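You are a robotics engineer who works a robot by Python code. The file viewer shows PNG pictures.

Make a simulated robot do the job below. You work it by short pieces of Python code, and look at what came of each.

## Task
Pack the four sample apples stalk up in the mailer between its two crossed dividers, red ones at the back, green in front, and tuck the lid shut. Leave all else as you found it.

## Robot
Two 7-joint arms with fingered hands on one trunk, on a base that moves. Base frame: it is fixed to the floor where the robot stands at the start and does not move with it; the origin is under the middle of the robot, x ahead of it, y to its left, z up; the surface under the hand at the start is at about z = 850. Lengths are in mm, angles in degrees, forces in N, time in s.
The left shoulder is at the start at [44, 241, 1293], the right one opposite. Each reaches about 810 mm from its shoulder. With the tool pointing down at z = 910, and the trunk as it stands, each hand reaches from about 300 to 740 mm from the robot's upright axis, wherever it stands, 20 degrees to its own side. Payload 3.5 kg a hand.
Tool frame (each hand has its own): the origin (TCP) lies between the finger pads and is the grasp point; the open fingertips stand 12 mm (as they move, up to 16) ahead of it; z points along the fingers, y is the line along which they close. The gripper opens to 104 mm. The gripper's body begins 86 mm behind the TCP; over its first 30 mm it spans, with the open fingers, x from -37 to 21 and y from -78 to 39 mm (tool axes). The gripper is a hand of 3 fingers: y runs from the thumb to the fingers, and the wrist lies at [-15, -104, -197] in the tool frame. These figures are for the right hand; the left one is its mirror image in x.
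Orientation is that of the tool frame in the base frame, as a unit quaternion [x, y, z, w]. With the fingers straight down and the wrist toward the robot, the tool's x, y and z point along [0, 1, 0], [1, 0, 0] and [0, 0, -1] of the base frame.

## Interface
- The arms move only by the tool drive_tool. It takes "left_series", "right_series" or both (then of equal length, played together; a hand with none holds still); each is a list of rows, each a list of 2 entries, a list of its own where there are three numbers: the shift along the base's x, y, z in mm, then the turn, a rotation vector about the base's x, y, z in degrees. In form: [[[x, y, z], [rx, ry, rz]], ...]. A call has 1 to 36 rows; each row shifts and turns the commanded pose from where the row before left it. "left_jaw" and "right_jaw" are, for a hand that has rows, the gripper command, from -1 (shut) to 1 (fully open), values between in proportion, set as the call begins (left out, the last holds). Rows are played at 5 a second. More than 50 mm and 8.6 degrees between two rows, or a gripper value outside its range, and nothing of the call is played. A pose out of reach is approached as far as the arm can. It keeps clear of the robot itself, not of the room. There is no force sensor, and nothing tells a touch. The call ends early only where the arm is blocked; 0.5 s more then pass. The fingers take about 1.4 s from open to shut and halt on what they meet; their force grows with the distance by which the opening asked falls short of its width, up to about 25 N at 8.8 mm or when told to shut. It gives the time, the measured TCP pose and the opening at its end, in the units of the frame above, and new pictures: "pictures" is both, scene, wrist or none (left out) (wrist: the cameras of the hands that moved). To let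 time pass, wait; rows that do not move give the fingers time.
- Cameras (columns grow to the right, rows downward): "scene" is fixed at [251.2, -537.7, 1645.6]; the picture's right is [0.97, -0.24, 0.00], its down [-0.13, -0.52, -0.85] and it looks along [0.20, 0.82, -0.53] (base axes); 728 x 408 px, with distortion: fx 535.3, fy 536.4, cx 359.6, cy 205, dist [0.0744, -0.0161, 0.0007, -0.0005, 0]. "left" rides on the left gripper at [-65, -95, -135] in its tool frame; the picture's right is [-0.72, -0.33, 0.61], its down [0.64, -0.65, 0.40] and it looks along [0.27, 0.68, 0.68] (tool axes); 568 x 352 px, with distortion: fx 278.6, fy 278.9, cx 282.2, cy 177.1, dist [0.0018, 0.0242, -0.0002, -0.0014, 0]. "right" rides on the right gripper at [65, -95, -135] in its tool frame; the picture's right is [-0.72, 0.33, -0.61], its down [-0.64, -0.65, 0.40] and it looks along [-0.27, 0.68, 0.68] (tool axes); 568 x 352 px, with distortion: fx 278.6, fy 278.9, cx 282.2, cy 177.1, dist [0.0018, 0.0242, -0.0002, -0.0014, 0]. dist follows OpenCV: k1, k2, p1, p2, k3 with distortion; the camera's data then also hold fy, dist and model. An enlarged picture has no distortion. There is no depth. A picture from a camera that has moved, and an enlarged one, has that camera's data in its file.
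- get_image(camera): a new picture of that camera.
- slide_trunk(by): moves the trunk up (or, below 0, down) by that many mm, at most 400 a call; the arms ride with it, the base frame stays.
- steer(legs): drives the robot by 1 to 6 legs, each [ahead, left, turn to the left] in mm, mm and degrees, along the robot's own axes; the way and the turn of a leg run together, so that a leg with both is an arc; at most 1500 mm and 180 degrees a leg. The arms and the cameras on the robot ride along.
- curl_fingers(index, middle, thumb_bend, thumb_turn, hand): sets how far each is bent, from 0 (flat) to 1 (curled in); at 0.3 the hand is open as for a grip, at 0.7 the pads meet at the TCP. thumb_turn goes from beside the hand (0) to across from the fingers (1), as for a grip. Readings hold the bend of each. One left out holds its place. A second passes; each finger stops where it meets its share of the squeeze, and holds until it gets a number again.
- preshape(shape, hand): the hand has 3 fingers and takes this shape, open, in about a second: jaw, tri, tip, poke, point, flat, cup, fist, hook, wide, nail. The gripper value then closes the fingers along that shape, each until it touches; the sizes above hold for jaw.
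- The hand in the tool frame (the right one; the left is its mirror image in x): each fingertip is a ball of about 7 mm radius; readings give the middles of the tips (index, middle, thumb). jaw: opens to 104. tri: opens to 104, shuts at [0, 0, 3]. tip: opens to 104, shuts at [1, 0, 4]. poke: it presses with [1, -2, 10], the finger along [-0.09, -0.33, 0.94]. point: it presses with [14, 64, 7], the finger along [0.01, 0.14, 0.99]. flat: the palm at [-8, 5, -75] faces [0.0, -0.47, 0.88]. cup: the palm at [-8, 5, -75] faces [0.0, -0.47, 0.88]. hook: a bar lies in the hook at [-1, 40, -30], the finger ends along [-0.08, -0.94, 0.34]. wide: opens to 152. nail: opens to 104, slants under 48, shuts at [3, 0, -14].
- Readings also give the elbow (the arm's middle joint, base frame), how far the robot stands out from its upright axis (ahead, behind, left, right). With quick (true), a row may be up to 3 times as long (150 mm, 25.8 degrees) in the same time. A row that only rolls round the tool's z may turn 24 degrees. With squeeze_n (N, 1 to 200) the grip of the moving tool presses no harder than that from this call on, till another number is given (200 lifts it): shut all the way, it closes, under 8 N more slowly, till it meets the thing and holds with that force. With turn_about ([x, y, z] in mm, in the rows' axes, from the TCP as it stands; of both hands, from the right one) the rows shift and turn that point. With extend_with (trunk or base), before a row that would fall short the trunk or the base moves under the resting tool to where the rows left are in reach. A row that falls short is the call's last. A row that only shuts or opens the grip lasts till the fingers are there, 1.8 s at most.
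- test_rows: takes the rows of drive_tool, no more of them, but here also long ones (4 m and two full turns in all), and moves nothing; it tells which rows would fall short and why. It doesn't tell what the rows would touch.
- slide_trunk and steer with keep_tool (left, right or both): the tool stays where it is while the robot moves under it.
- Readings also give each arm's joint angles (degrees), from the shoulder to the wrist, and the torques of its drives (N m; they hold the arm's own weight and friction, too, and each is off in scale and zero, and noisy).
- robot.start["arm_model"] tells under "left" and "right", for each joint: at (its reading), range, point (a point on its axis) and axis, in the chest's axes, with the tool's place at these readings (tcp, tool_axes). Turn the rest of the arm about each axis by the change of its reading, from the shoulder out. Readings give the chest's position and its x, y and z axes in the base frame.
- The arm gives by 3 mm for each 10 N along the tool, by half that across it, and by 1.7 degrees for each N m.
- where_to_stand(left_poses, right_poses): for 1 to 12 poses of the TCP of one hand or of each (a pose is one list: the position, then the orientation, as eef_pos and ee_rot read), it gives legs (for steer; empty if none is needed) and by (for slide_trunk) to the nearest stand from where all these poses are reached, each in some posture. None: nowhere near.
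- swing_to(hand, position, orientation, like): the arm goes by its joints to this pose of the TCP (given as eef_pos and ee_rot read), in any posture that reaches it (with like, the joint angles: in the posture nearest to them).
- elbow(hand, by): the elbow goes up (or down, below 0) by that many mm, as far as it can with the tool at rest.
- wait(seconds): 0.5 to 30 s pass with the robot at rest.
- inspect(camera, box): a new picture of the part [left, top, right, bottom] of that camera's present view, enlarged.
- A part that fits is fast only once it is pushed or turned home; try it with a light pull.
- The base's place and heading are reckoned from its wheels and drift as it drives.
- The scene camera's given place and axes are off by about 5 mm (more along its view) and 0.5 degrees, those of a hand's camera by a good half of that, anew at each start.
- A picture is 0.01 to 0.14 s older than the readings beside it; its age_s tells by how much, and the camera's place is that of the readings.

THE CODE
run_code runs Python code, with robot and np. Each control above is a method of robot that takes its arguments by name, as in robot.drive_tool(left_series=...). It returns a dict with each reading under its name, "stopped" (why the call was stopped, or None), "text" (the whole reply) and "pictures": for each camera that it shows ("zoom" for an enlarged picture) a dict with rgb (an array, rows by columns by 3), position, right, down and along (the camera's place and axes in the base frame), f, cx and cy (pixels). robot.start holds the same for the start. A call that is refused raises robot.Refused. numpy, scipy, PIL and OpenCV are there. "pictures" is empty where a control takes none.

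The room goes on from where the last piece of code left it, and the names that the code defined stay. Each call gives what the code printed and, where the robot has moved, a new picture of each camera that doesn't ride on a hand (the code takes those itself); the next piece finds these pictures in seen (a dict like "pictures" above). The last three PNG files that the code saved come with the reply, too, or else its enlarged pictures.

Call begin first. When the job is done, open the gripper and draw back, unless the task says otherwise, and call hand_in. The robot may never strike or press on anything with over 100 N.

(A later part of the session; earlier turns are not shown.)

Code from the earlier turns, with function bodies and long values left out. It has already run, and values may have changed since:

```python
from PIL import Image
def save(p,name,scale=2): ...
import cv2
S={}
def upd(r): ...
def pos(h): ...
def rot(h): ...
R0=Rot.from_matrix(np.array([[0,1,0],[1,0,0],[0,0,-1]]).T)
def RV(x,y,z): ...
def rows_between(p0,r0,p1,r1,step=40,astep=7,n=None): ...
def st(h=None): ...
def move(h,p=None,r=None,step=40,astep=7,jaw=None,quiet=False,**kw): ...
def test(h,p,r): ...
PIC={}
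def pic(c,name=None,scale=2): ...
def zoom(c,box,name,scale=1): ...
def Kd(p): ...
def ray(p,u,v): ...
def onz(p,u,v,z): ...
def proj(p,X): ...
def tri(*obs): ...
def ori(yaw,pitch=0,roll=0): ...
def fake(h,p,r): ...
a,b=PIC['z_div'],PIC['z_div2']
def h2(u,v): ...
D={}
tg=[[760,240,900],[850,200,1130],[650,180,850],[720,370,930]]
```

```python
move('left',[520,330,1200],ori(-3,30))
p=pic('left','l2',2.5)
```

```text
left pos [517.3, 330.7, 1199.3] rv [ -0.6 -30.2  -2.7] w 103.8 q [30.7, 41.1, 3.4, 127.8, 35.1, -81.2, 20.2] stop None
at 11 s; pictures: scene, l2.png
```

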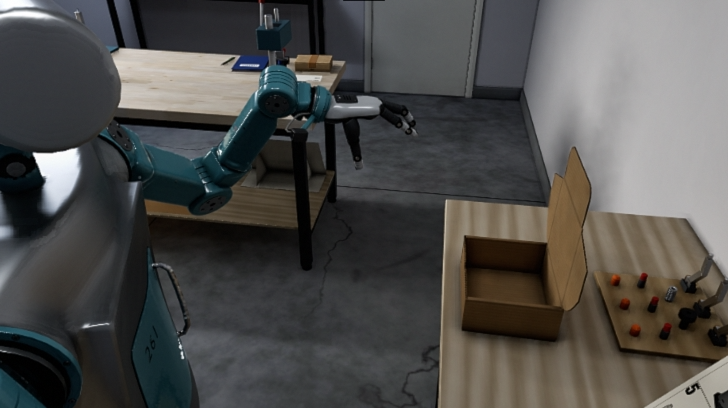

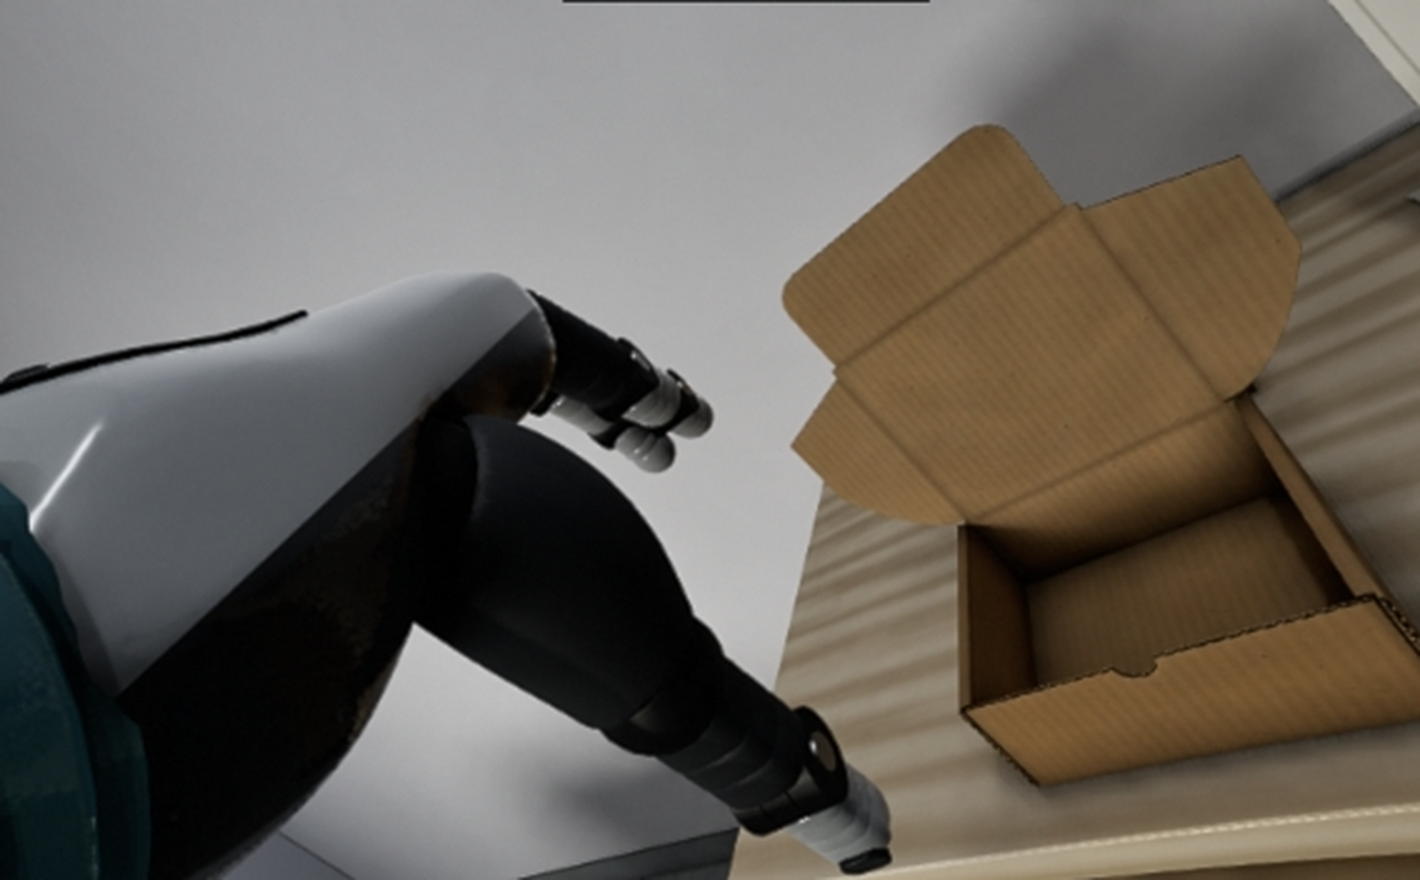

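```python
def hs(u,v,s): return (u+0.5)/s-0.5,(v+0.5)/s-0.5
a,b=PIC['z_box'],PIC['l2']
B={}
for n,pa,pb in [('FLt',(496,393),(960,711)),('FRt',(497,627),(1385,594)),('BLt',(800,420),(959,526)),('BRt',(858,660),(1253,391)),
   ('BLin',(778,534),(1025,584)),('wingL',(832,161),(792,446)),('wingR',(946,523),(1241,156)),('lidL',(862,177),(833,372)),('lidR',(929,366),(1076,203)),('wingR2',(914,637),(1301,246))]:
    B[n],e=tri((a,*hs(*pa,2)),(b,*hs(*pb,2.5))); print(n,B[n],e)
def ang(d): return np.degrees(np.arctan2(d[1],d[0]))
for n,m in [('FLt','FRt'),('BLt','BRt'),('BLt','FLt'),('BRt','FRt'),('lidL','lidR'),('lidL','BLt'),('lidR','BRt'),('wingL','lidL'),('wingR','lidR')]:
    d=B[n]-B[m]; print(n,m,d,np.linalg.norm(d),ang(d))
for zz in (840,845,850):
    print(zz,onz(a,*hs(484,745,2),zz),onz(a,*hs(829,782,2),zz),onz(b,*hs(1040,785,2.5),zz))
```

```text
FLt [714.34 366.16 943.87] [0.7, 0.7]
FRt [633.51 174.09 941.75] [0.6, 0.6]
BLt [877.93 298.13 942.33] [0.7, 0.7]
BRt [796.3  103.82 942.65] [3.1, 3.1]
BLin [875.63 291.24 861.97] [0.4, 0.4]
wingL [ 901.62  353.48 1082.49] [2.4, 2.4]
wingR [ 777.07   49.   1079.01] [2.0, 2.0]
lidL [ 874.41  287.73 1112.78] [1.0, 1.0]
lidR [ 803.4   116.14 1112.93] [3.0, 3.0]
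wingR2 [ 777.39   48.94 1012.55] [1.3, 1.3]
FLt FRt [ 80.82 192.08   2.12] 208.39952105331938 67.1788915760962
BLt BRt [ 81.63 194.31  -0.33] 210.7640616348568 67.21278840021087
BLt FLt [163.59 -68.03  -1.54] 177.1803014287747 -22.580574925942944
BRt FRt [162.79 -70.27   0.9 ] 177.30651995144154 -23.348238943888386
lidL lidR [ 71.01 171.59  -0.15] 185.7047890405214 67.51838031948935
lidL BLt [ -3.52 -10.4  170.45] 170.8068015490759 -108.70729274073214
lidR BRt [  7.1   12.32 170.27] 170.8657912731092 60.057820566044
wingL lidL [ 27.21  65.75 -30.29] 77.33236120534042 67.51735589704869
wingR lidR [-26.32 -67.14 -33.92] 79.69321058832361 -111.40942528718794
840 [642.98 188.82 840.  ] [813.18 119.24 840.  ] [734.6  370.33 840.  ]
845 [640.55 184.31 845.  ] [809.69 115.16 845.  ] [730.26 369.18 845.  ]
850 [638.12 179.8  850.  ] [806.2  111.09 850.  ] [725.93 368.03 850.  ]
at 11 s; pictures: none, as the robot has not moved
```

```python
for p,r in [([400,300,1050],ori(-70,0)),([400,300,1050],ori(-80,-10)),([380,330,1050],ori(-90,0))]:
    f=fake('left',p,r); print(f['position'],proj(f,[[300,0,200],[200,0,200],[480,-100,300],[250,0,800]])); test('left',p,r)
```

```text
[ 306.43  367.04 1185.  ] [[469.31 205.06]
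 [507.29 193.82]
 [392.58 186.66]
 [446.13  66.99]]
every row is in reach
left fingertips at the last pose, as now bent (base frame): [[416.0, 242.0, 1046.0], [432.0, 247.0, 1045.0], [382.0, 354.0, 1048.0]]
[ 323.81  357.76 1199.45] [[414.67 171.  ]
 [443.62 155.4 ]
 [346.59 166.21]
 [382.64  48.48]]
every row is in reach
left fingertips at the last pose, as now bent (base frame): [[405.0, 242.0, 1036.0], [422.0, 244.0, 1035.0], [391.0, 356.0, 1057.0]]
[ 315.  425. 1185.] [[419.76 208.66]
 [445.38 190.36]
 [351.01 209.96]
 [356.08  91.5 ]]
every row is in reach
left fingertips at the last pose, as now bent (base frame): [[376.0, 270.0, 1047.0], [393.0, 269.0, 1046.0], [382.0, 387.0, 1048.0]]
at 11 s; pictures: scene
```

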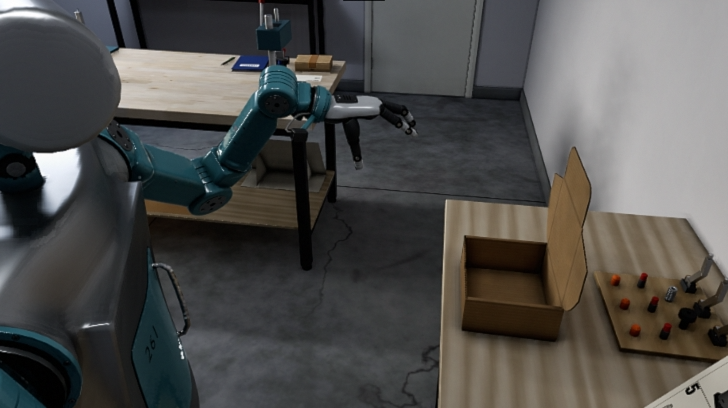

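```python
move('left',[600,250,1230],ori(-5,5))
p=pic('left','l3',2.5)
move('left',[420,300,1100],ori(-70,0))
p=pic('left','l4',2)
```

```text
left pos [600.6, 248.8, 1228.9] rv [-0.2 -4.7 -5. ] w 103.8 q [72.2, 25.3, -23.8, 88.0, 36.2, -102.1, 18.0] stop None
left pos [420.9, 300.1, 1099.7] rv [ -0.5  -0.2 -70. ] w 103.8 q [36.5, 49.4, -6.9, 106.9, 88.4, -98.9, -37.0] stop None
at 15 s; pictures: scene, l3.png, l4.png
```

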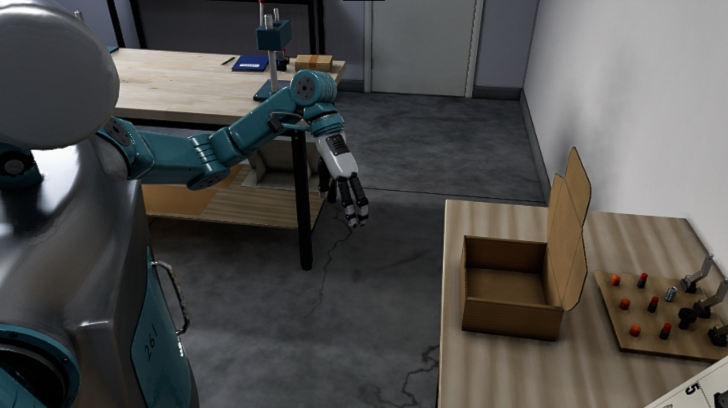

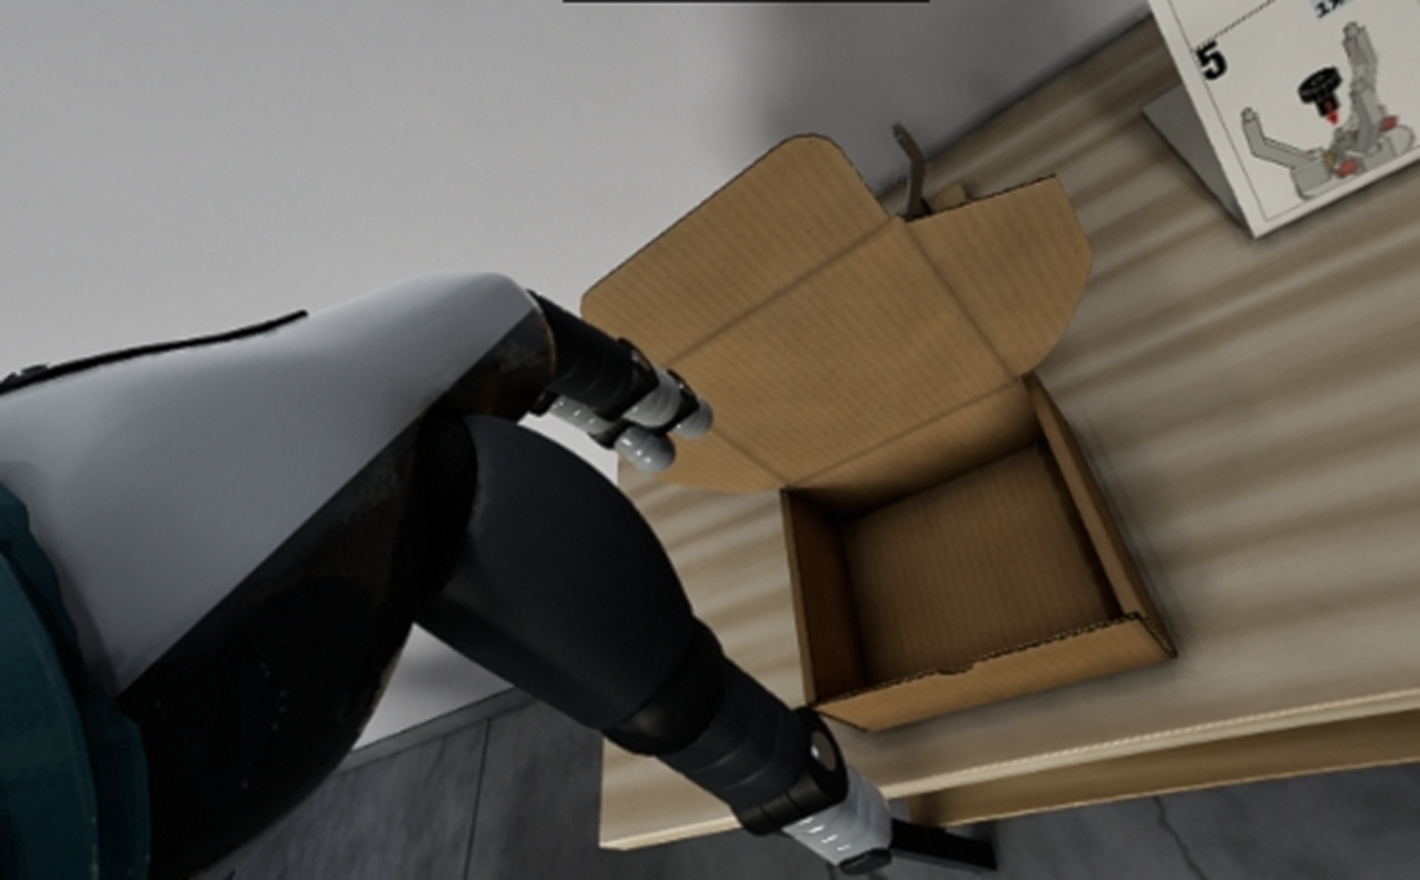

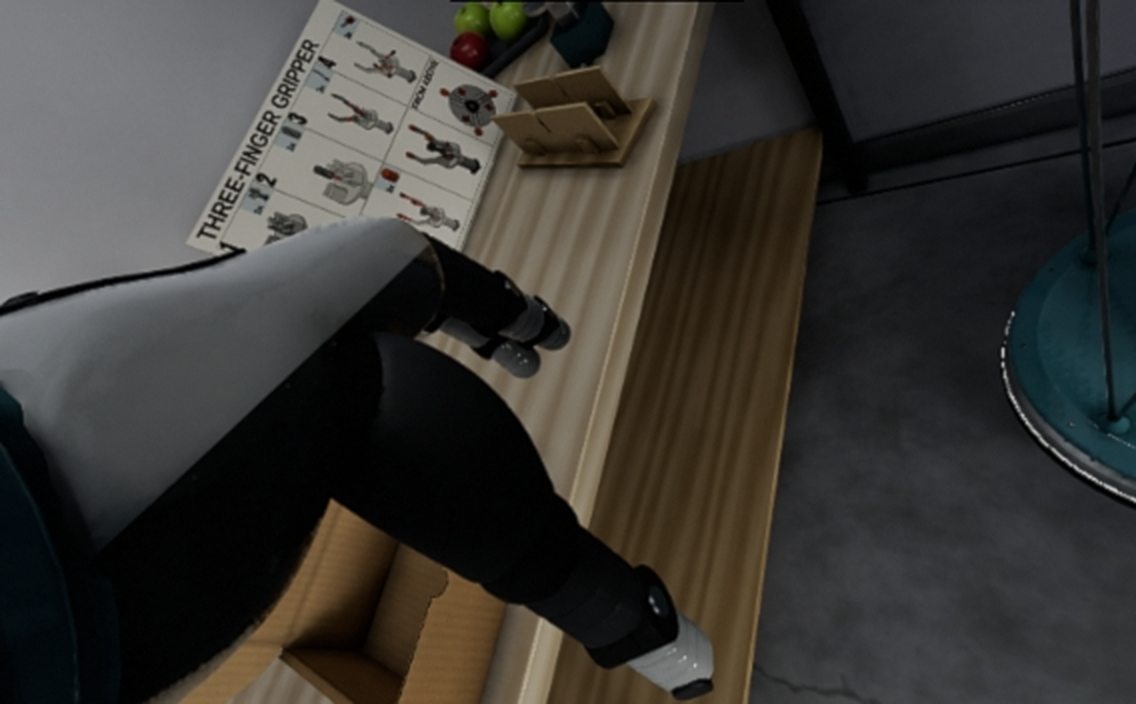

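```python
TY=-22.8
RT=RV(0,0,TY)
def toT(p): return RT.inv().apply(p)
def frT(p): return RT.apply(p)
p=PIC['l4']
for zz in (100,200,300): print(zz,toT(onz(p,1001/2,355/2,zz)),toT(onz(p,790/2,400/2,zz)))
move('left',[400,250,1100],ori(-10,20))
move('right',[400,-250,1100],ori(10,20))
r=upd(robot.steer(legs=[[0,0,-23],[100,0,0]])); print(r['text'])
```

```text
100 [237.27 -48.27 100.  ] [587.06  46.59 100.  ]
200 [230.49  -3.01 200.  ] [549.45  83.5  200.  ]
300 [223.7   42.26 300.  ] [511.84 120.4  300.  ]
left pos [406.4, 258.2, 1100.1] rv [ -1.6 -16.8 -19.9] w 103.8 q [8.5, 43.8, 6.3, 143.8, 46.1, -81.8, 16.6] stop None
right pos [412.9, -277.2, 1094.5] rv [  2.7 -21.   13.7] w 103.6 q [110.6, 89.5, -120.8, 143.9, 26.2, -44.8, 67.7] stop None
time: 21.5
left_eef_pos: [563.5, 36.9, 1099.9]
left_ee_rot: [0.91, 0.389, 0.068, 0.129]
left_gripper_width: 103.8
left_shape: jaw
left_bend: [0.3, 0.3, 0.3, 0.97]
left_fingertips: [[-6.1, 57.2, 2.7], [10.8, 59.2, 3.4], [-0.5, -58.9, 1.5]]
left_joint angles: [8.3, 43.8, 6.4, 143.9, 46.3, -81.8, 16.4]
left_joint torques: [6.27, 6.73, 2.4, 2.3, -0.24, 0.64, 0.1]
left_elbow: [350.0, 340.5, 1081.7]
right_eef_pos: [359.8, -458.7, 1094.6]
right_ee_rot: [0.75, 0.635, 0.12, 0.139]
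right_gripper_width: 103.6
right_shape: jaw
right_bend: [0.3, 0.3, 0.3, 0.97]
right_fingertips: [[5.9, 58.2, 3.2], [-11.3, 58.3, 4.2], [-0.3, -59.0, 1.7]]
right_joint angles: [110.6, 89.6, -120.8, 143.8, 26.4, -44.6, 67.5]
right_joint torques: [5.11, -2.01, 5.04, 0.21, -0.44, 0.19, 0.26]
right_elbow: [-59.4, -566.3, 1286.7]
trunk travel left (down, up): [-389.0, 365.0]
robot x, y, heading: [89.4, -38.9, -23.4]
stands out: [484.0, 240.0, 528.0, 606.0]
chest position: [112.7, -48.3, 1295.2]
chest axes: [[0.9154, -0.3969, -0.0669], [0.3978, 0.9175, 0.0], [0.0614, -0.0266, 0.9978]]
at 21 s; pictures: scene
```

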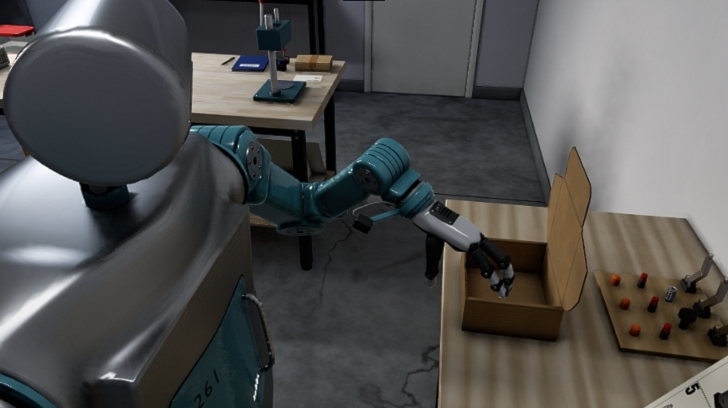

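```python
p=PIC['l4']
for u,v in [(1000,135),(870,178),(1130,100),(1000,166)]: print(toT(onz(p,u/2,v/2,0)))
print(toT(S['right_elbow']))
r=upd(robot.elbow(hand='right',by=-200)); print(r['text'])
```

```text
[ 249.92 -627.4     0.  ]
[ 500.7  -587.56    0.  ]
[  60.51 -635.59    0.  ]
[ 248.73 -542.36    0.  ]
[ 164.69 -545.07 1286.7 ]
time: 25.0
left_eef_pos: [564.9, 36.8, 1099.6]
left_ee_rot: [0.91, 0.389, 0.068, 0.128]
left_gripper_width: 103.8
left_shape: jaw
left_bend: [0.3, 0.3, 0.3, 0.97]
left_fingertips: [[-6.1, 57.2, 2.7], [10.8, 59.2, 3.4], [-0.5, -58.9, 1.5]]
left_joint angles: [10.4, 44.7, 6.8, 144.6, 47.8, -83.5, 17.7]
left_joint torques: [6.27, 6.76, 2.33, 1.98, -0.28, 0.67, 0.06]
left_elbow: [361.4, 336.6, 1076.6]
right_eef_pos: [360.3, -459.1, 1094.4]
right_ee_rot: [0.75, 0.635, 0.121, 0.138]
right_gripper_width: 103.6
right_shape: jaw
right_bend: [0.3, 0.3, 0.3, 0.97]
right_fingertips: [[5.9, 58.2, 3.2], [-11.3, 58.3, 4.2], [-0.3, -59.0, 1.7]]
right_joint angles: [112.9, 90.4, -120.1, 144.6, 30.0, -45.6, 65.2]
right_joint torques: [4.75, -2.98, 4.92, -0.23, -0.46, 0.28, 0.21]
right_elbow: [-57.4, -566.7, 1277.6]
right hand out of reach, approached as far as the arm can: row 1
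trunk travel left (down, up): [-379.0, 375.0]
robot x, y, heading: [89.7, -39.1, -23.4]
stands out: [484.0, 240.0, 531.0, 607.0]
chest position: [113.8, -49.8, 1284.4]
chest axes: [[0.915, -0.3967, -0.073], [0.3978, 0.9175, 0.0], [0.067, -0.029, 0.9973]]
at 25 s; pictures: scene
```

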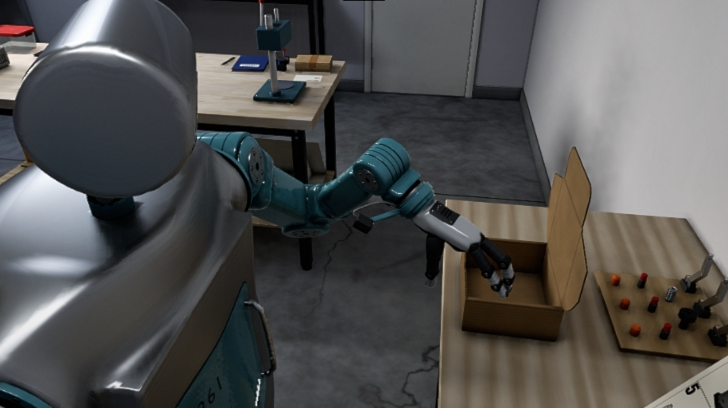

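```python
from scipy.optimize import least_squares
AM=robot.start['arm_model']
def chest():
    return np.array(S['chest position'],float),np.array(S['chest axes'],float).T
def fk_c(h,q):
    m=AM[h]; R=np.eye(3); t=np.zeros(3); pts=[]
    for i in range(7):
        a=np.array(m['axis'][i]); a=a/np.linalg.norm(a); p=np.array(m['point'][i])
        pts.append(R@p+t)
        Ri=cv2.Rodrigues(a*np.radians(q[i]-m['at'][i]))[0]
        t=R@(p-Ri@p)+t; R=R@Ri
    return R@np.array(m['tcp'])+t,R@np.array(m['tool_axes']).T,np.array(pts)
def fk(h,q,ch=None):
    c,C=ch or chest(); p,R,pts=fk_c(h,q); return c+C@p,C@R,c+pts@C.T
def ik(h,p,r,q0=None,ch=None,w=0.02,margin=3):
    rg=np.array(AM[h]['range']); q0=np.array(S[h+'_joint angles'] if q0 is None else q0,float)
    lo,hi=rg[:,0]+margin,rg[:,1]-margin; Rm=r.as_matrix()
    def f(q):
        pp,RR,_=fk(h,q,ch); return np.r_[pp-p,cv2.Rodrigues(RR@Rm.T)[0].ravel()*300,w*(q-q0)]
    s=least_squares(f,np.clip(q0,lo+1e-3,hi-1e-3),bounds=(lo,hi),max_nfev=100)
    return s.x,np.linalg.norm(s.fun[:6])
for h in ('left','right'):
    p,R,pts=fk(h,S[h+'_joint angles']); print(p,pos(h),pts[3],S[h+'_elbow'])
def oT(yaw,pitch=0,roll=0): return RT*ori(yaw,pitch,roll)
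QN={'right':[30,25,-15,110,20,-90,20],'left':[30,25,-15,110,20,-90,20]}
for pt,r in [([600,-200,1100],oT(10,20)),([620,-150,1100],oT(20,20)),([620,-150,1100],oT(30,10))]:
    q,e=ik('right',frT(pt),r,QN['right']); print(q,e,toT(fk('right',q)[2][3]))
```

```text
[ 564.36   37.   1099.47] [ 564.9   36.8 1099.6] [ 360.15  339.36 1075.3 ] [361.4, 336.6, 1076.6]
[ 359.63 -458.26 1094.05] [ 360.3 -459.1 1094.4] [ -59.66 -565.67 1276.6 ] [-57.4, -566.7, 1277.6]
[ 30.44  24.27 -15.16 129.54  20.14 -89.1   20.81] 0.001673187441088322 [ 287.97 -361.33 1045.84]
[ 35.64  21.22 -20.06 122.38  25.21 -84.37  15.62] 0.0006985528855034558 [ 311.9  -344.42 1054.11]
[ 43.39  19.88 -18.68 113.24  37.81 -92.78   5.58] 0.004998300318627509 [ 342.71 -338.71 1077.9 ]
at 25 s; pictures: none, as the robot has not moved
```

```python
def pT(h): return toT(pos(h))
def eul(h):
    M=(RT.inv()*rot(h)*R0.inv()); y,p,r=M.as_euler('ZYX',degrees=True); return np.array([y,-p,r])
def st(h=None):
    for hh in ([h] if h else ['left','right']):
        print(hh,'T',np.round(pT(hh),1),'ypr',np.round(eul(hh),1),'w',S[hh+'_gripper_width'],'q',np.round(S[hh+'_joint angles']).astype(int).tolist(),'elb',np.round(toT(S[hh+'_elbow'])),'stop',S['stopped'])
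def path_info(h,q1):
    q0=np.array(S[h+'_joint angles'])
    for t in np.linspace(0,1,6):
        p,R,pts=fk(h,q0+(q1-q0)*t); print(np.round(toT(p)),np.round(toT(pts[3])),np.round(toT(pts[5])))
def swing(h,pt,r,like=None):
    kw={} if like is None else dict(like=[float(x) for x in like])
    res=upd(robot.swing_to(hand=h,position=frT(pt).tolist(),orientation=r.as_quat().tolist(),**kw)); st(h); return res
q,e=ik('right',frT([620,-150,1100]),oT(20,20),QN['right']); path_info('right',q)
```

```text
[ 509. -283. 1094.] [ 164. -545. 1277.] [ 349. -337. 1241.]
[ 554. -254. 1114.] [ 236. -530. 1283.] [ 387. -296. 1257.]
[ 587. -194. 1135.] [ 299. -499. 1253.] [ 414. -244. 1267.]
[ 606. -142. 1152.] [ 338. -456. 1195.] [ 431. -204. 1276.]
[ 619. -126. 1149.] [ 343. -403. 1123.] [ 449. -195. 1277.]
[ 620. -150. 1100.] [ 312. -344. 1054.] [ 470. -221. 1250.]
at 25 s; pictures: none, as the robot has not moved
```

```python
r=swing('right',[620,-150,1100],oT(20,20),q); print(r['text'])
p=pic('right','c1')
```

```text
right T [ 620.  -150.6 1101.1] ypr [19.8 19.7  0. ] w 103.6 q [52, 44, -48, 122, 32, -69, 42] elb [ 328. -436. 1153.] stop None
time: 27.5
left_eef_pos: [566.3, 36.0, 1100.1]
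left_ee_rot: [0.91, 0.389, 0.068, 0.128]
left_gripper_width: 103.8
left_shape: jaw
left_bend: [0.3, 0.3, 0.3, 0.97]
left_fingertips: [[-6.1, 57.2, 2.7], [10.8, 59.2, 3.4], [-0.5, -58.9, 1.5]]
left_joint angles: [8.9, 43.9, 6.4, 143.9, 46.5, -82.1, 16.5]
left_joint torques: [6.81, 7.64, 2.32, 2.11, -0.23, 0.63, 0.06]
left_elbow: [353.6, 338.5, 1079.8]
right_eef_pos: [513.2, -379.1, 1101.1]
right_ee_rot: [0.715, 0.678, 0.118, 0.124]
right_gripper_width: 103.6
right_shape: jaw
right_bend: [0.3, 0.3, 0.3, 0.97]
right_fingertips: [[5.9, 58.2, 3.2], [-11.3, 58.3, 4.2], [-0.3, -59.0, 1.7]]
right_joint angles: [52.5, 43.9, -48.1, 121.8, 32.4, -69.1, 41.8]
right_joint torques: [10.62, 3.53, 4.76, 1.95, -0.46, 0.52, 0.29]
right_elbow: [133.3, -529.0, 1153.0]
trunk travel left (down, up): [-387.0, 367.0]
robot x, y, heading: [89.7, -39.1, -23.4]
stands out: [594.0, 240.0, 528.0, 509.0]
chest position: [114.3, -50.2, 1292.6]
chest axes: [[0.9153, -0.3968, -0.0685], [0.3978, 0.9175, -0.0001], [0.0629, -0.0272, 0.9977]]
at 28 s; pictures: scene, c1.png
```

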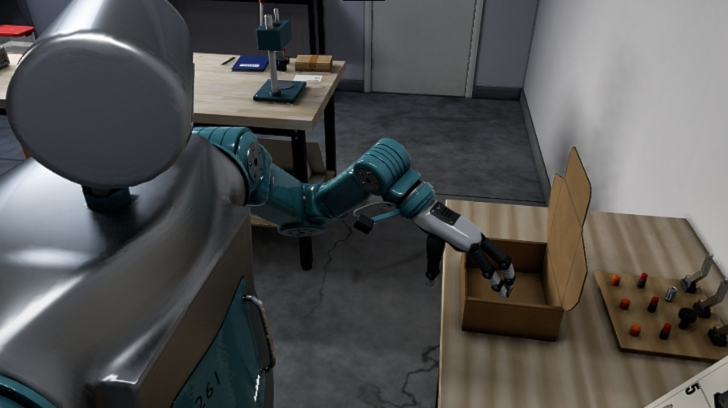

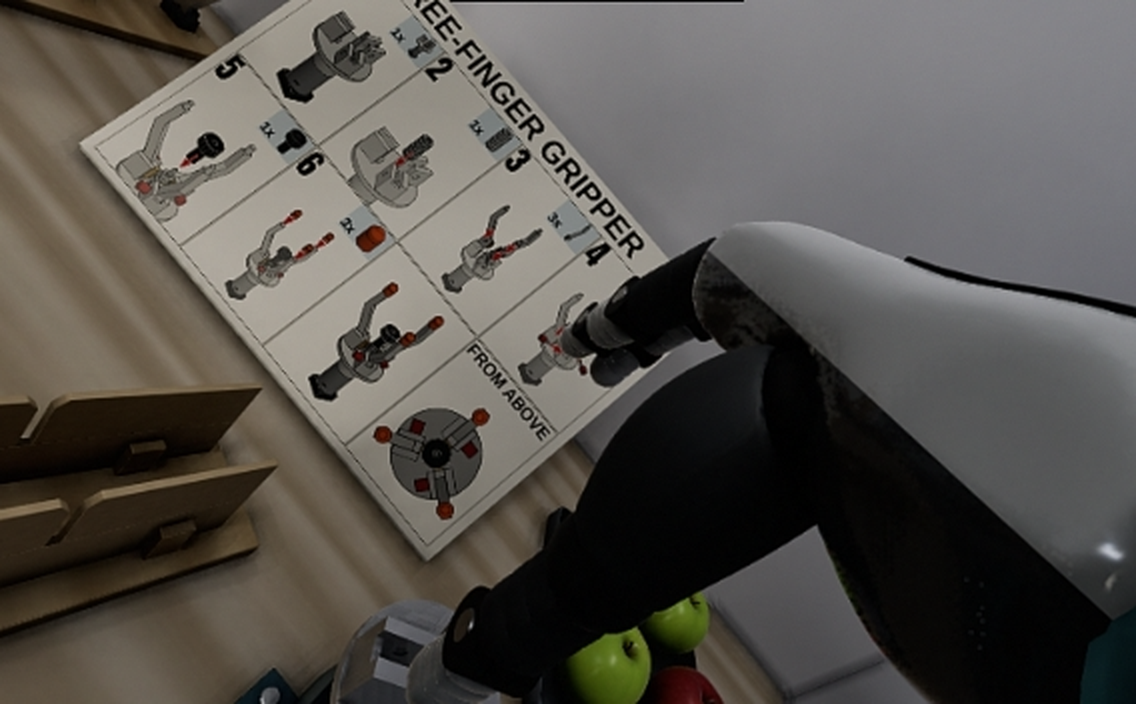

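```python
def mv(h,pt=None,r=None,step=40,astep=7,jaw=None,quiet=False,**kw):
    p=None if pt is None else frT(np.array(pt,float))
    res=move(h,p,r,step,astep,jaw,True,**kw)
    if 'out of reach' in res['text'] or 'short' in res['text']: print('!!',[l for l in res['text'].split('\n') if 'reach' in l or 'short' in l])
    if not quiet: st(h)
    return res
def tst(h,pt,r): test(h,frT(np.array(pt,float)),r)
def base():
    x,y,hd=S['robot x, y, heading']; print('base T',toT([x,y,0])[:2],hd-TY,'out',S['stands out'],'chest z',S['chest position'][2])
r=upd(robot.steer(legs=[[0,120,0.6]])); base(); st()
CAL={'right':[],'left':[]}
def calpic(h):
    p=pic(h,'tmp_'+h,1); p=dict(p); p['tp']=pos(h); p['tq']=np.array(S[h+'_ee_rot']); CAL[h].append(p); return p
views=[([620,-60,1100],(15,15,0)),([650,-120,1080],(35,20,0)),([640,60,1120],(-15,5,0)),([680,-40,1150],(0,0,-15)),([620,-40,1060],(5,25,-25)),([600,-60,1050],(20,30,15))]
for pt,e in views:
    f=fake('right',frT(pt),oT(*e)); print(proj(f,frT([[830,60,930],[620,-20,900]])).round(), ik('right',frT(pt),oT(*e))[1])
```

```text
base T [100.01 117.43] -0.3000000000000007 out [593.0, 240.0, 529.0, 508.0] chest z 1292.7
left T [ 508.4  375.9 1100.5] ypr [-20.6  16.6   1.5] w 103.8 q [9, 44, 6, 144, 46, -82, 16] elb [ 193.  568. 1078.] stop None
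right T [ 622.2  -26.8 1099.9] ypr [20.5 19.7 -0.3] w 103.6 q [52, 44, -48, 122, 32, -69, 42] elb [ 329. -320. 1154.] stop None
[[202. 155.]
 [111. 296.]] 6.7099104426203e-05
[[211. 162.]
 [ 63. 247.]] 0.016172671194451645
[[208. 161.]
 [212. 333.]] 0.003780428426856491
[[144. 110.]
 [ 47. 294.]] 0.00834775099751507
[[141.  93.]
 [ 51. 287.]] 0.00855715596865306
[[237. 201.]
 [163. 324.]] 0.00849484257479745
at 29 s; pictures: scene
```

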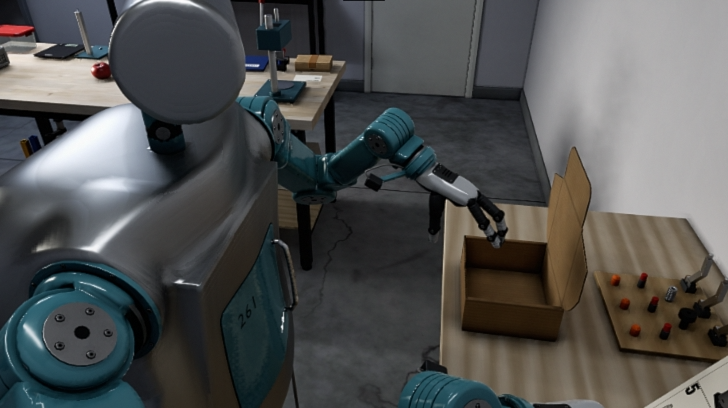

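```python
zoom('scene',[40,30,160,100],'z_far')
for pt,e in views:
    mv('right',pt,oT(*e)); calpic('right')
im=np.vstack([np.hstack([p['rgb'] for p in CAL['right'][i:i+2]]) for i in (0,2,4)]); Image.fromarray(im).save('calr.png')
import os; os.remove('tmp_right.png')
```

```text
right T [ 620.2  -59.9 1100.2] ypr [14.9 15.1  0.4] w 103.6 q [54, 46, -46, 121, 36, -74, 43] elb [ 324. -329. 1161.] stop None
right T [ 650.7 -120.8 1079.1] ypr [34.9 20.1 -0.1] w 103.6 q [50, 58, -45, 106, 68, -44, 2] elb [ 286. -370. 1182.] stop None
right T [ 638.8   60.2 1120.7] ypr [-15.2   4.9  -0.2] w 103.6 q [71, 11, -59, 98, 24, -110, 71] elb [ 428. -158. 1189.] stop None
right T [ 682.2  -39.4 1151. ] ypr [  0.    0.1 -14.8] w 103.6 q [78, 21, -57, 90, 34, -104, 41] elb [ 427. -213. 1230.] stop None
right T [ 619.9  -40.2 1057.9] ypr [  5.2  25.  -25.2] w 103.6 q [63, 32, -78, 119, -3, -102, 61] elb [ 381. -259. 1156.] stop None
right T [ 599.8  -60.2 1051.2] ypr [20.2 29.9 14.8] w 103.6 q [52, 66, -68, 121, 19, -25, 67] elb [ 261. -389. 1203.] stop None
at 38 s; pictures: scene, z_far.png, calr.png
```

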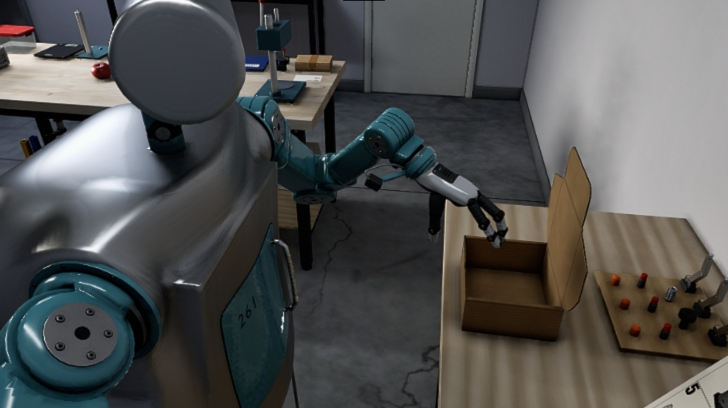

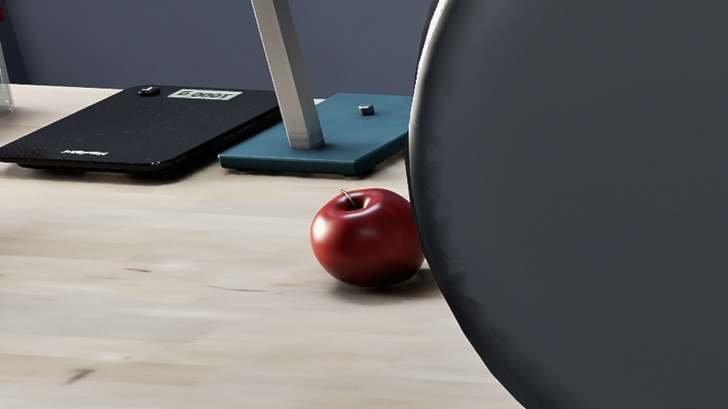

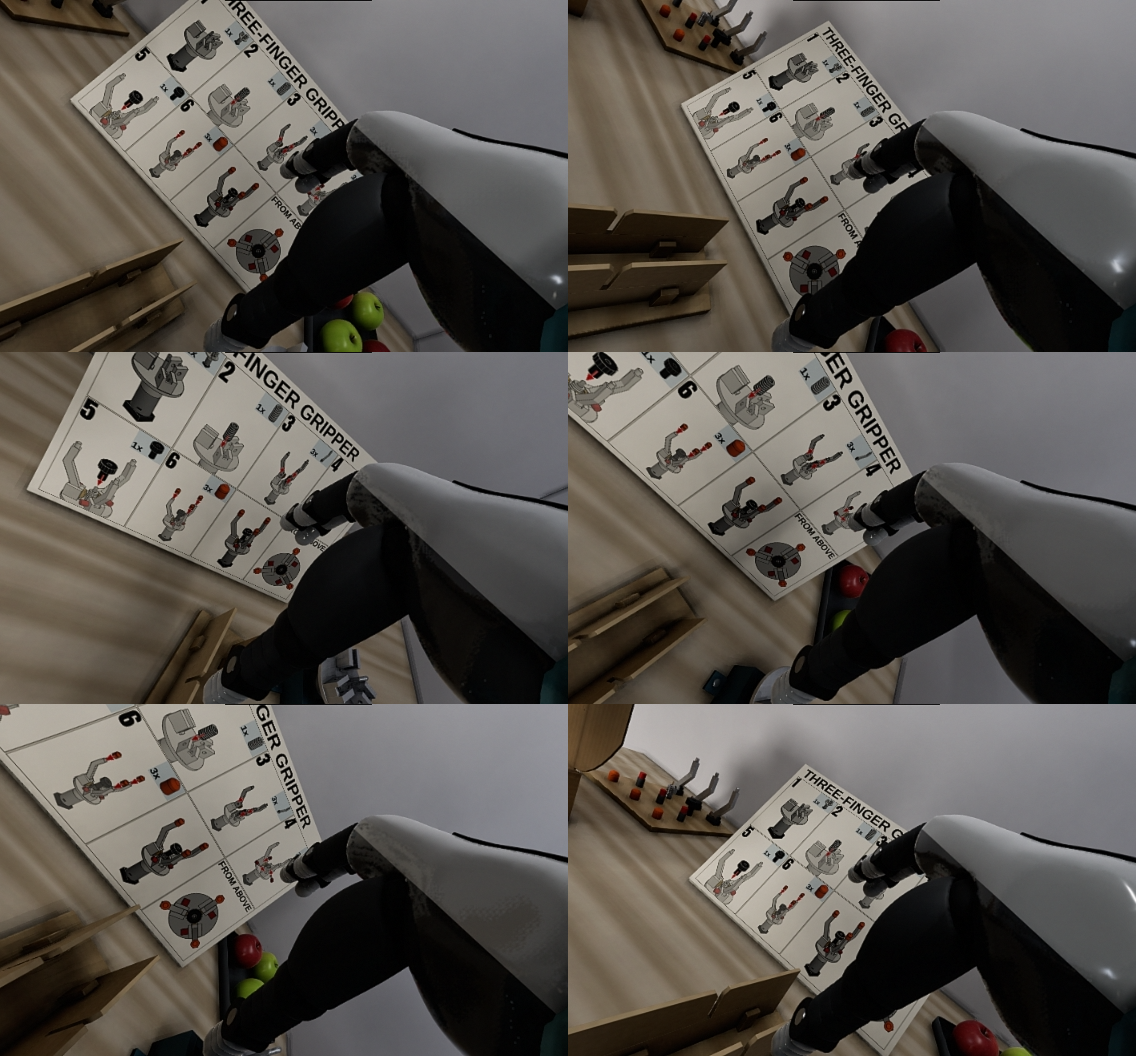

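```python
mv('right',[600,-170,1120],oT(20,15))
viewsL=[([580,220,1100],(-15,15,0)),([620,200,1080],(-35,20,0)),([640,110,1120],(10,5,0)),([660,170,1150],(0,0,15)),([600,170,1070],(-5,25,25)),([600,180,1060],(-20,30,-15))]
for pt,e in viewsL:
    f=fake('left',frT(pt),oT(*e)); print(proj(f,frT([[830,60,930],[620,-20,900]])).round(), ik('left',frT(pt),oT(*e)))
```

```text
right T [ 598.6 -169.9 1117.4] ypr [20.2 14.9  0.1] w 103.6 q [78, 76, -74, 121, 61, -46, 34] elb [ 241. -409. 1272.] stop None
[[365. 131.]
 [550. 130.]] (array([ 36.07,  15.2 , -28.85, 128.46,  13.46, -98.05,  25.7 ]), np.float64(0.010704181782281443))
[[329. 182.]
 [503. 147.]] (array([ 34.87,  18.02, -24.18, 116.07,  32.4 , -76.26,   5.09]), np.float64(0.006233063598701205))
[[376. 148.]
 [561. 268.]] (array([  57.28,  -10.28,  -40.08,   89.99,   -5.53, -109.96,   47.04]), np.float64(0.016187076291835724))
[[416.  96.]
 [697. 148.]] (array([  73.87,    1.81,  -51.05,   83.82,   18.15, -112.  ,   40.63]), np.float64(0.024665321953197615))
[[429.  85.]
 [778.  39.]] (array([  37.11,    0.01,  -53.71,  109.99,  -35.56, -101.13,   30.48]), np.float64(0.016310732075046096))
[[330. 206.]
 [508. 220.]] (array([ 18.79,  13.56, -20.39, 122.  ,  23.55, -60.94,  13.48]), np.float64(0.006571050337975385))
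at 39 s; pictures: scene
```

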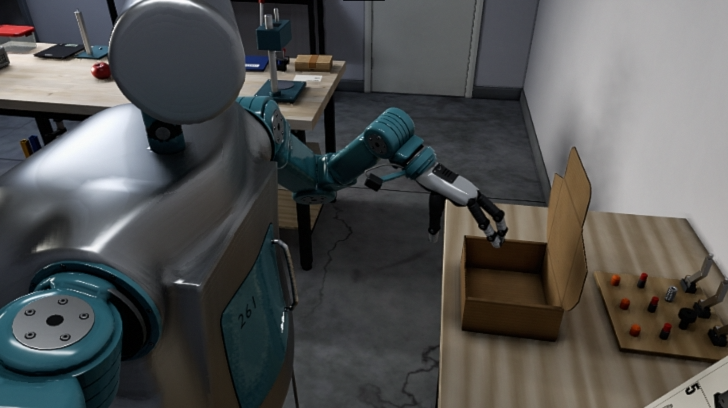

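```python
for pt,e in viewsL:
    mv('left',pt,oT(*e)); calpic('left')
im=np.vstack([np.hstack([p['rgb'] for p in CAL['left'][i:i+2]]) for i in (0,2,4)]); Image.fromarray(im).save('call.png')
os.remove('tmp_left.png')
```

```text
left T [ 578.8  219.  1101. ] ypr [-15.1  14.9  -0.1] w 103.8 q [39, 20, -33, 129, 17, -97, 31] elb [ 331.  445. 1069.] stop None
left T [ 620.8  200.4 1077.7] ypr [-35.1  19.8  -0.2] w 103.8 q [38, 24, -30, 116, 35, -72, 11] elb [ 327.  468. 1075.] stop None
left T [ 640.2  108.2 1122.6] ypr [10.4  5.   0.2] w 103.8 q [67, -2, -53, 90, 12, -110, 62] elb [ 420.  327. 1170.] stop None
left T [ 660.8  171.5 1148.3] ypr [-0.5 -0.1 15.1] w 103.8 q [80, 7, -61, 84, 30, -108, 48] elb [ 443.  367. 1235.] stop None
left T [ 599.   170.6 1068.9] ypr [-4.9 25.3 24.7] w 103.8 q [74, 13, -90, 110, 5, -113, 74] elb [ 428.  397. 1193.] stop None
left T [ 600.   179.6 1060.6] ypr [-20.  30. -15.] w 103.8 q [66, 48, -83, 122, 7, -44, 83] elb [ 347.  564. 1190.] stop None
at 47 s; pictures: scene, call.png
```

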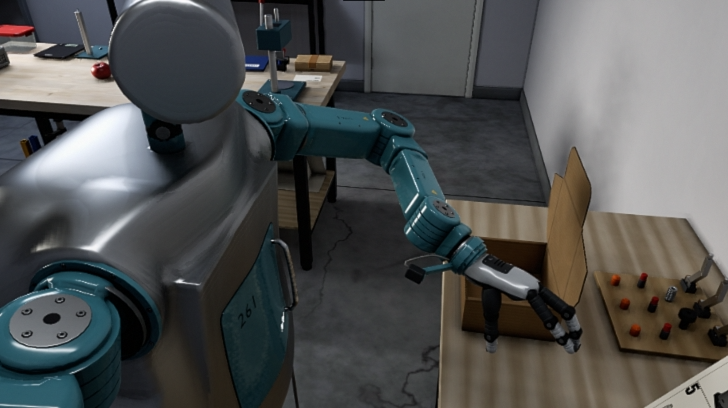

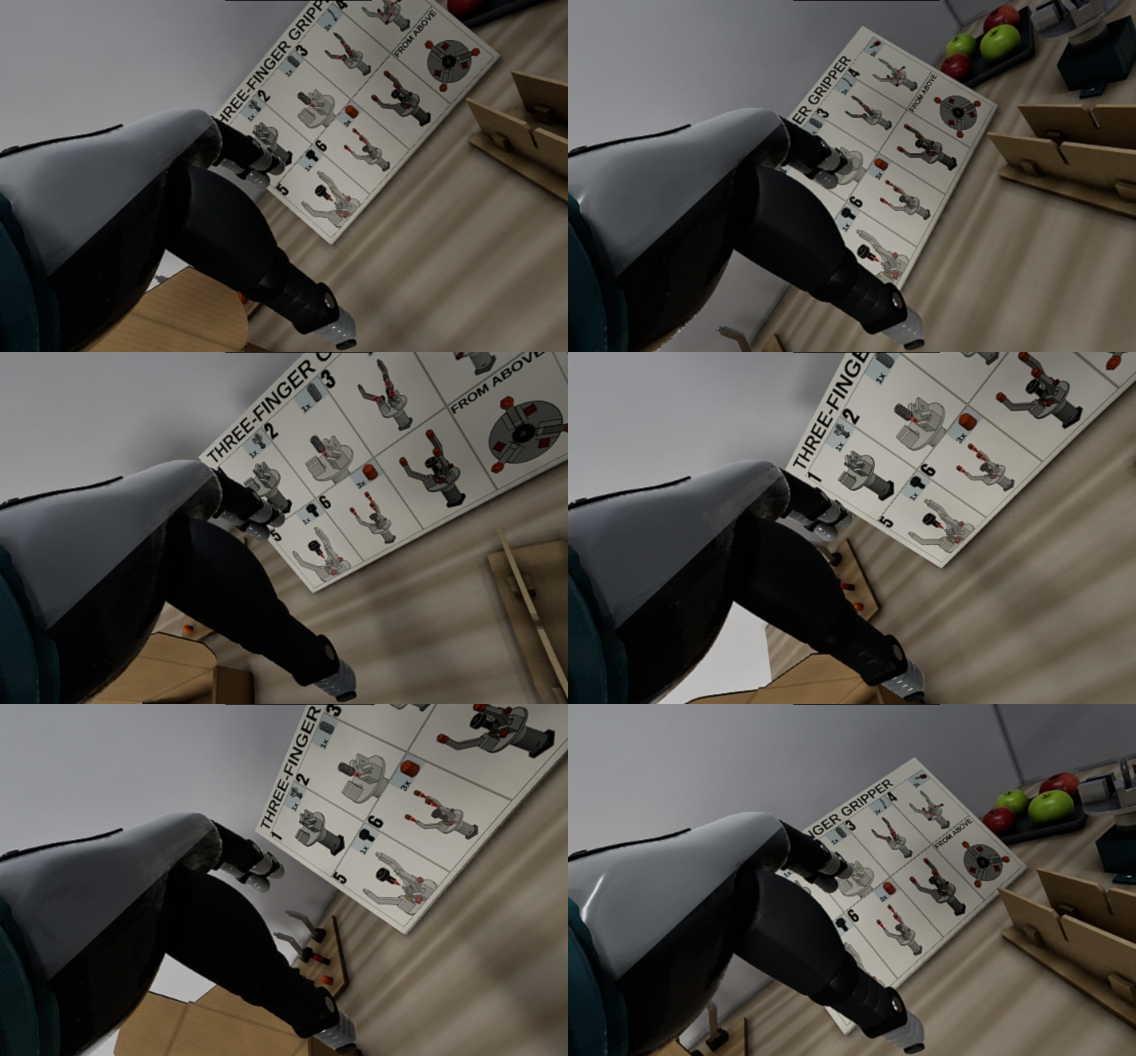

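```python
allp=[('right',p) for p in CAL['right']]+[('left',p) for p in CAL['left']]
sift=cv2.SIFT_create()
def feats(img,mask=None): return sift.detectAndCompute(cv2.cvtColor(img,cv2.COLOR_RGB2GRAY),mask)
def match(d1,d2,ratio=0.75):
    return [(m.queryIdx,m.trainIdx) for m,n in cv2.BFMatcher().knnMatch(d1,d2,k=2) if m.distance<ratio*n.distance]
def up(img,s=2): return cv2.resize(img,None,fx=s,fy=s,interpolation=cv2.INTER_CUBIC)
a,b=CAL['right'][0],CAL['right'][2]
k1,d1=feats(up(a['rgb']));k2,d2=feats(up(b['rgb']))
X=[]
for i,j in match(d1,d2):
    x,e=tri((a,*hs(*k1[i].pt,2)),(b,*hs(*k2[j].pt,2)))
    if max(e)<3 and 750<toT(x)[0]<1050: X.append(x)
X=np.array(X); c=X.mean(0); n=np.linalg.svd(X-c)[2][2]; print(len(X),toT(c),toT(n),np.std((X-c)@n))
if n[2]<0:n=-n
e1=np.cross([0,0,1],n);e1/=np.linalg.norm(e1);e2=np.cross(n,e1)
G=np.mgrid[-200:200,-300:300]; XX=c+G[1][...,None]*e1-G[0][...,None]*e2
def rect(p,XX):
    uv=proj(p,XX.reshape(-1,3)).reshape(XX.shape[:2]+(2,)).astype(np.float32)
    return cv2.remap(p['rgb'],uv[...,0],uv[...,1],cv2.INTER_CUBIC),uv
RR=[rect(p,XX) for h,p in allp]
Image.fromarray(np.vstack([np.hstack([r[0] for r in RR[i:i+3]]) for i in (0,3,6,9)])).resize((1350,1200)).save('rect.png')
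```

```text
382 [868.86  83.41 986.02] [ 0.87  0.01 -0.49] 16.392083960442537
at 47 s; pictures: rect.png
```

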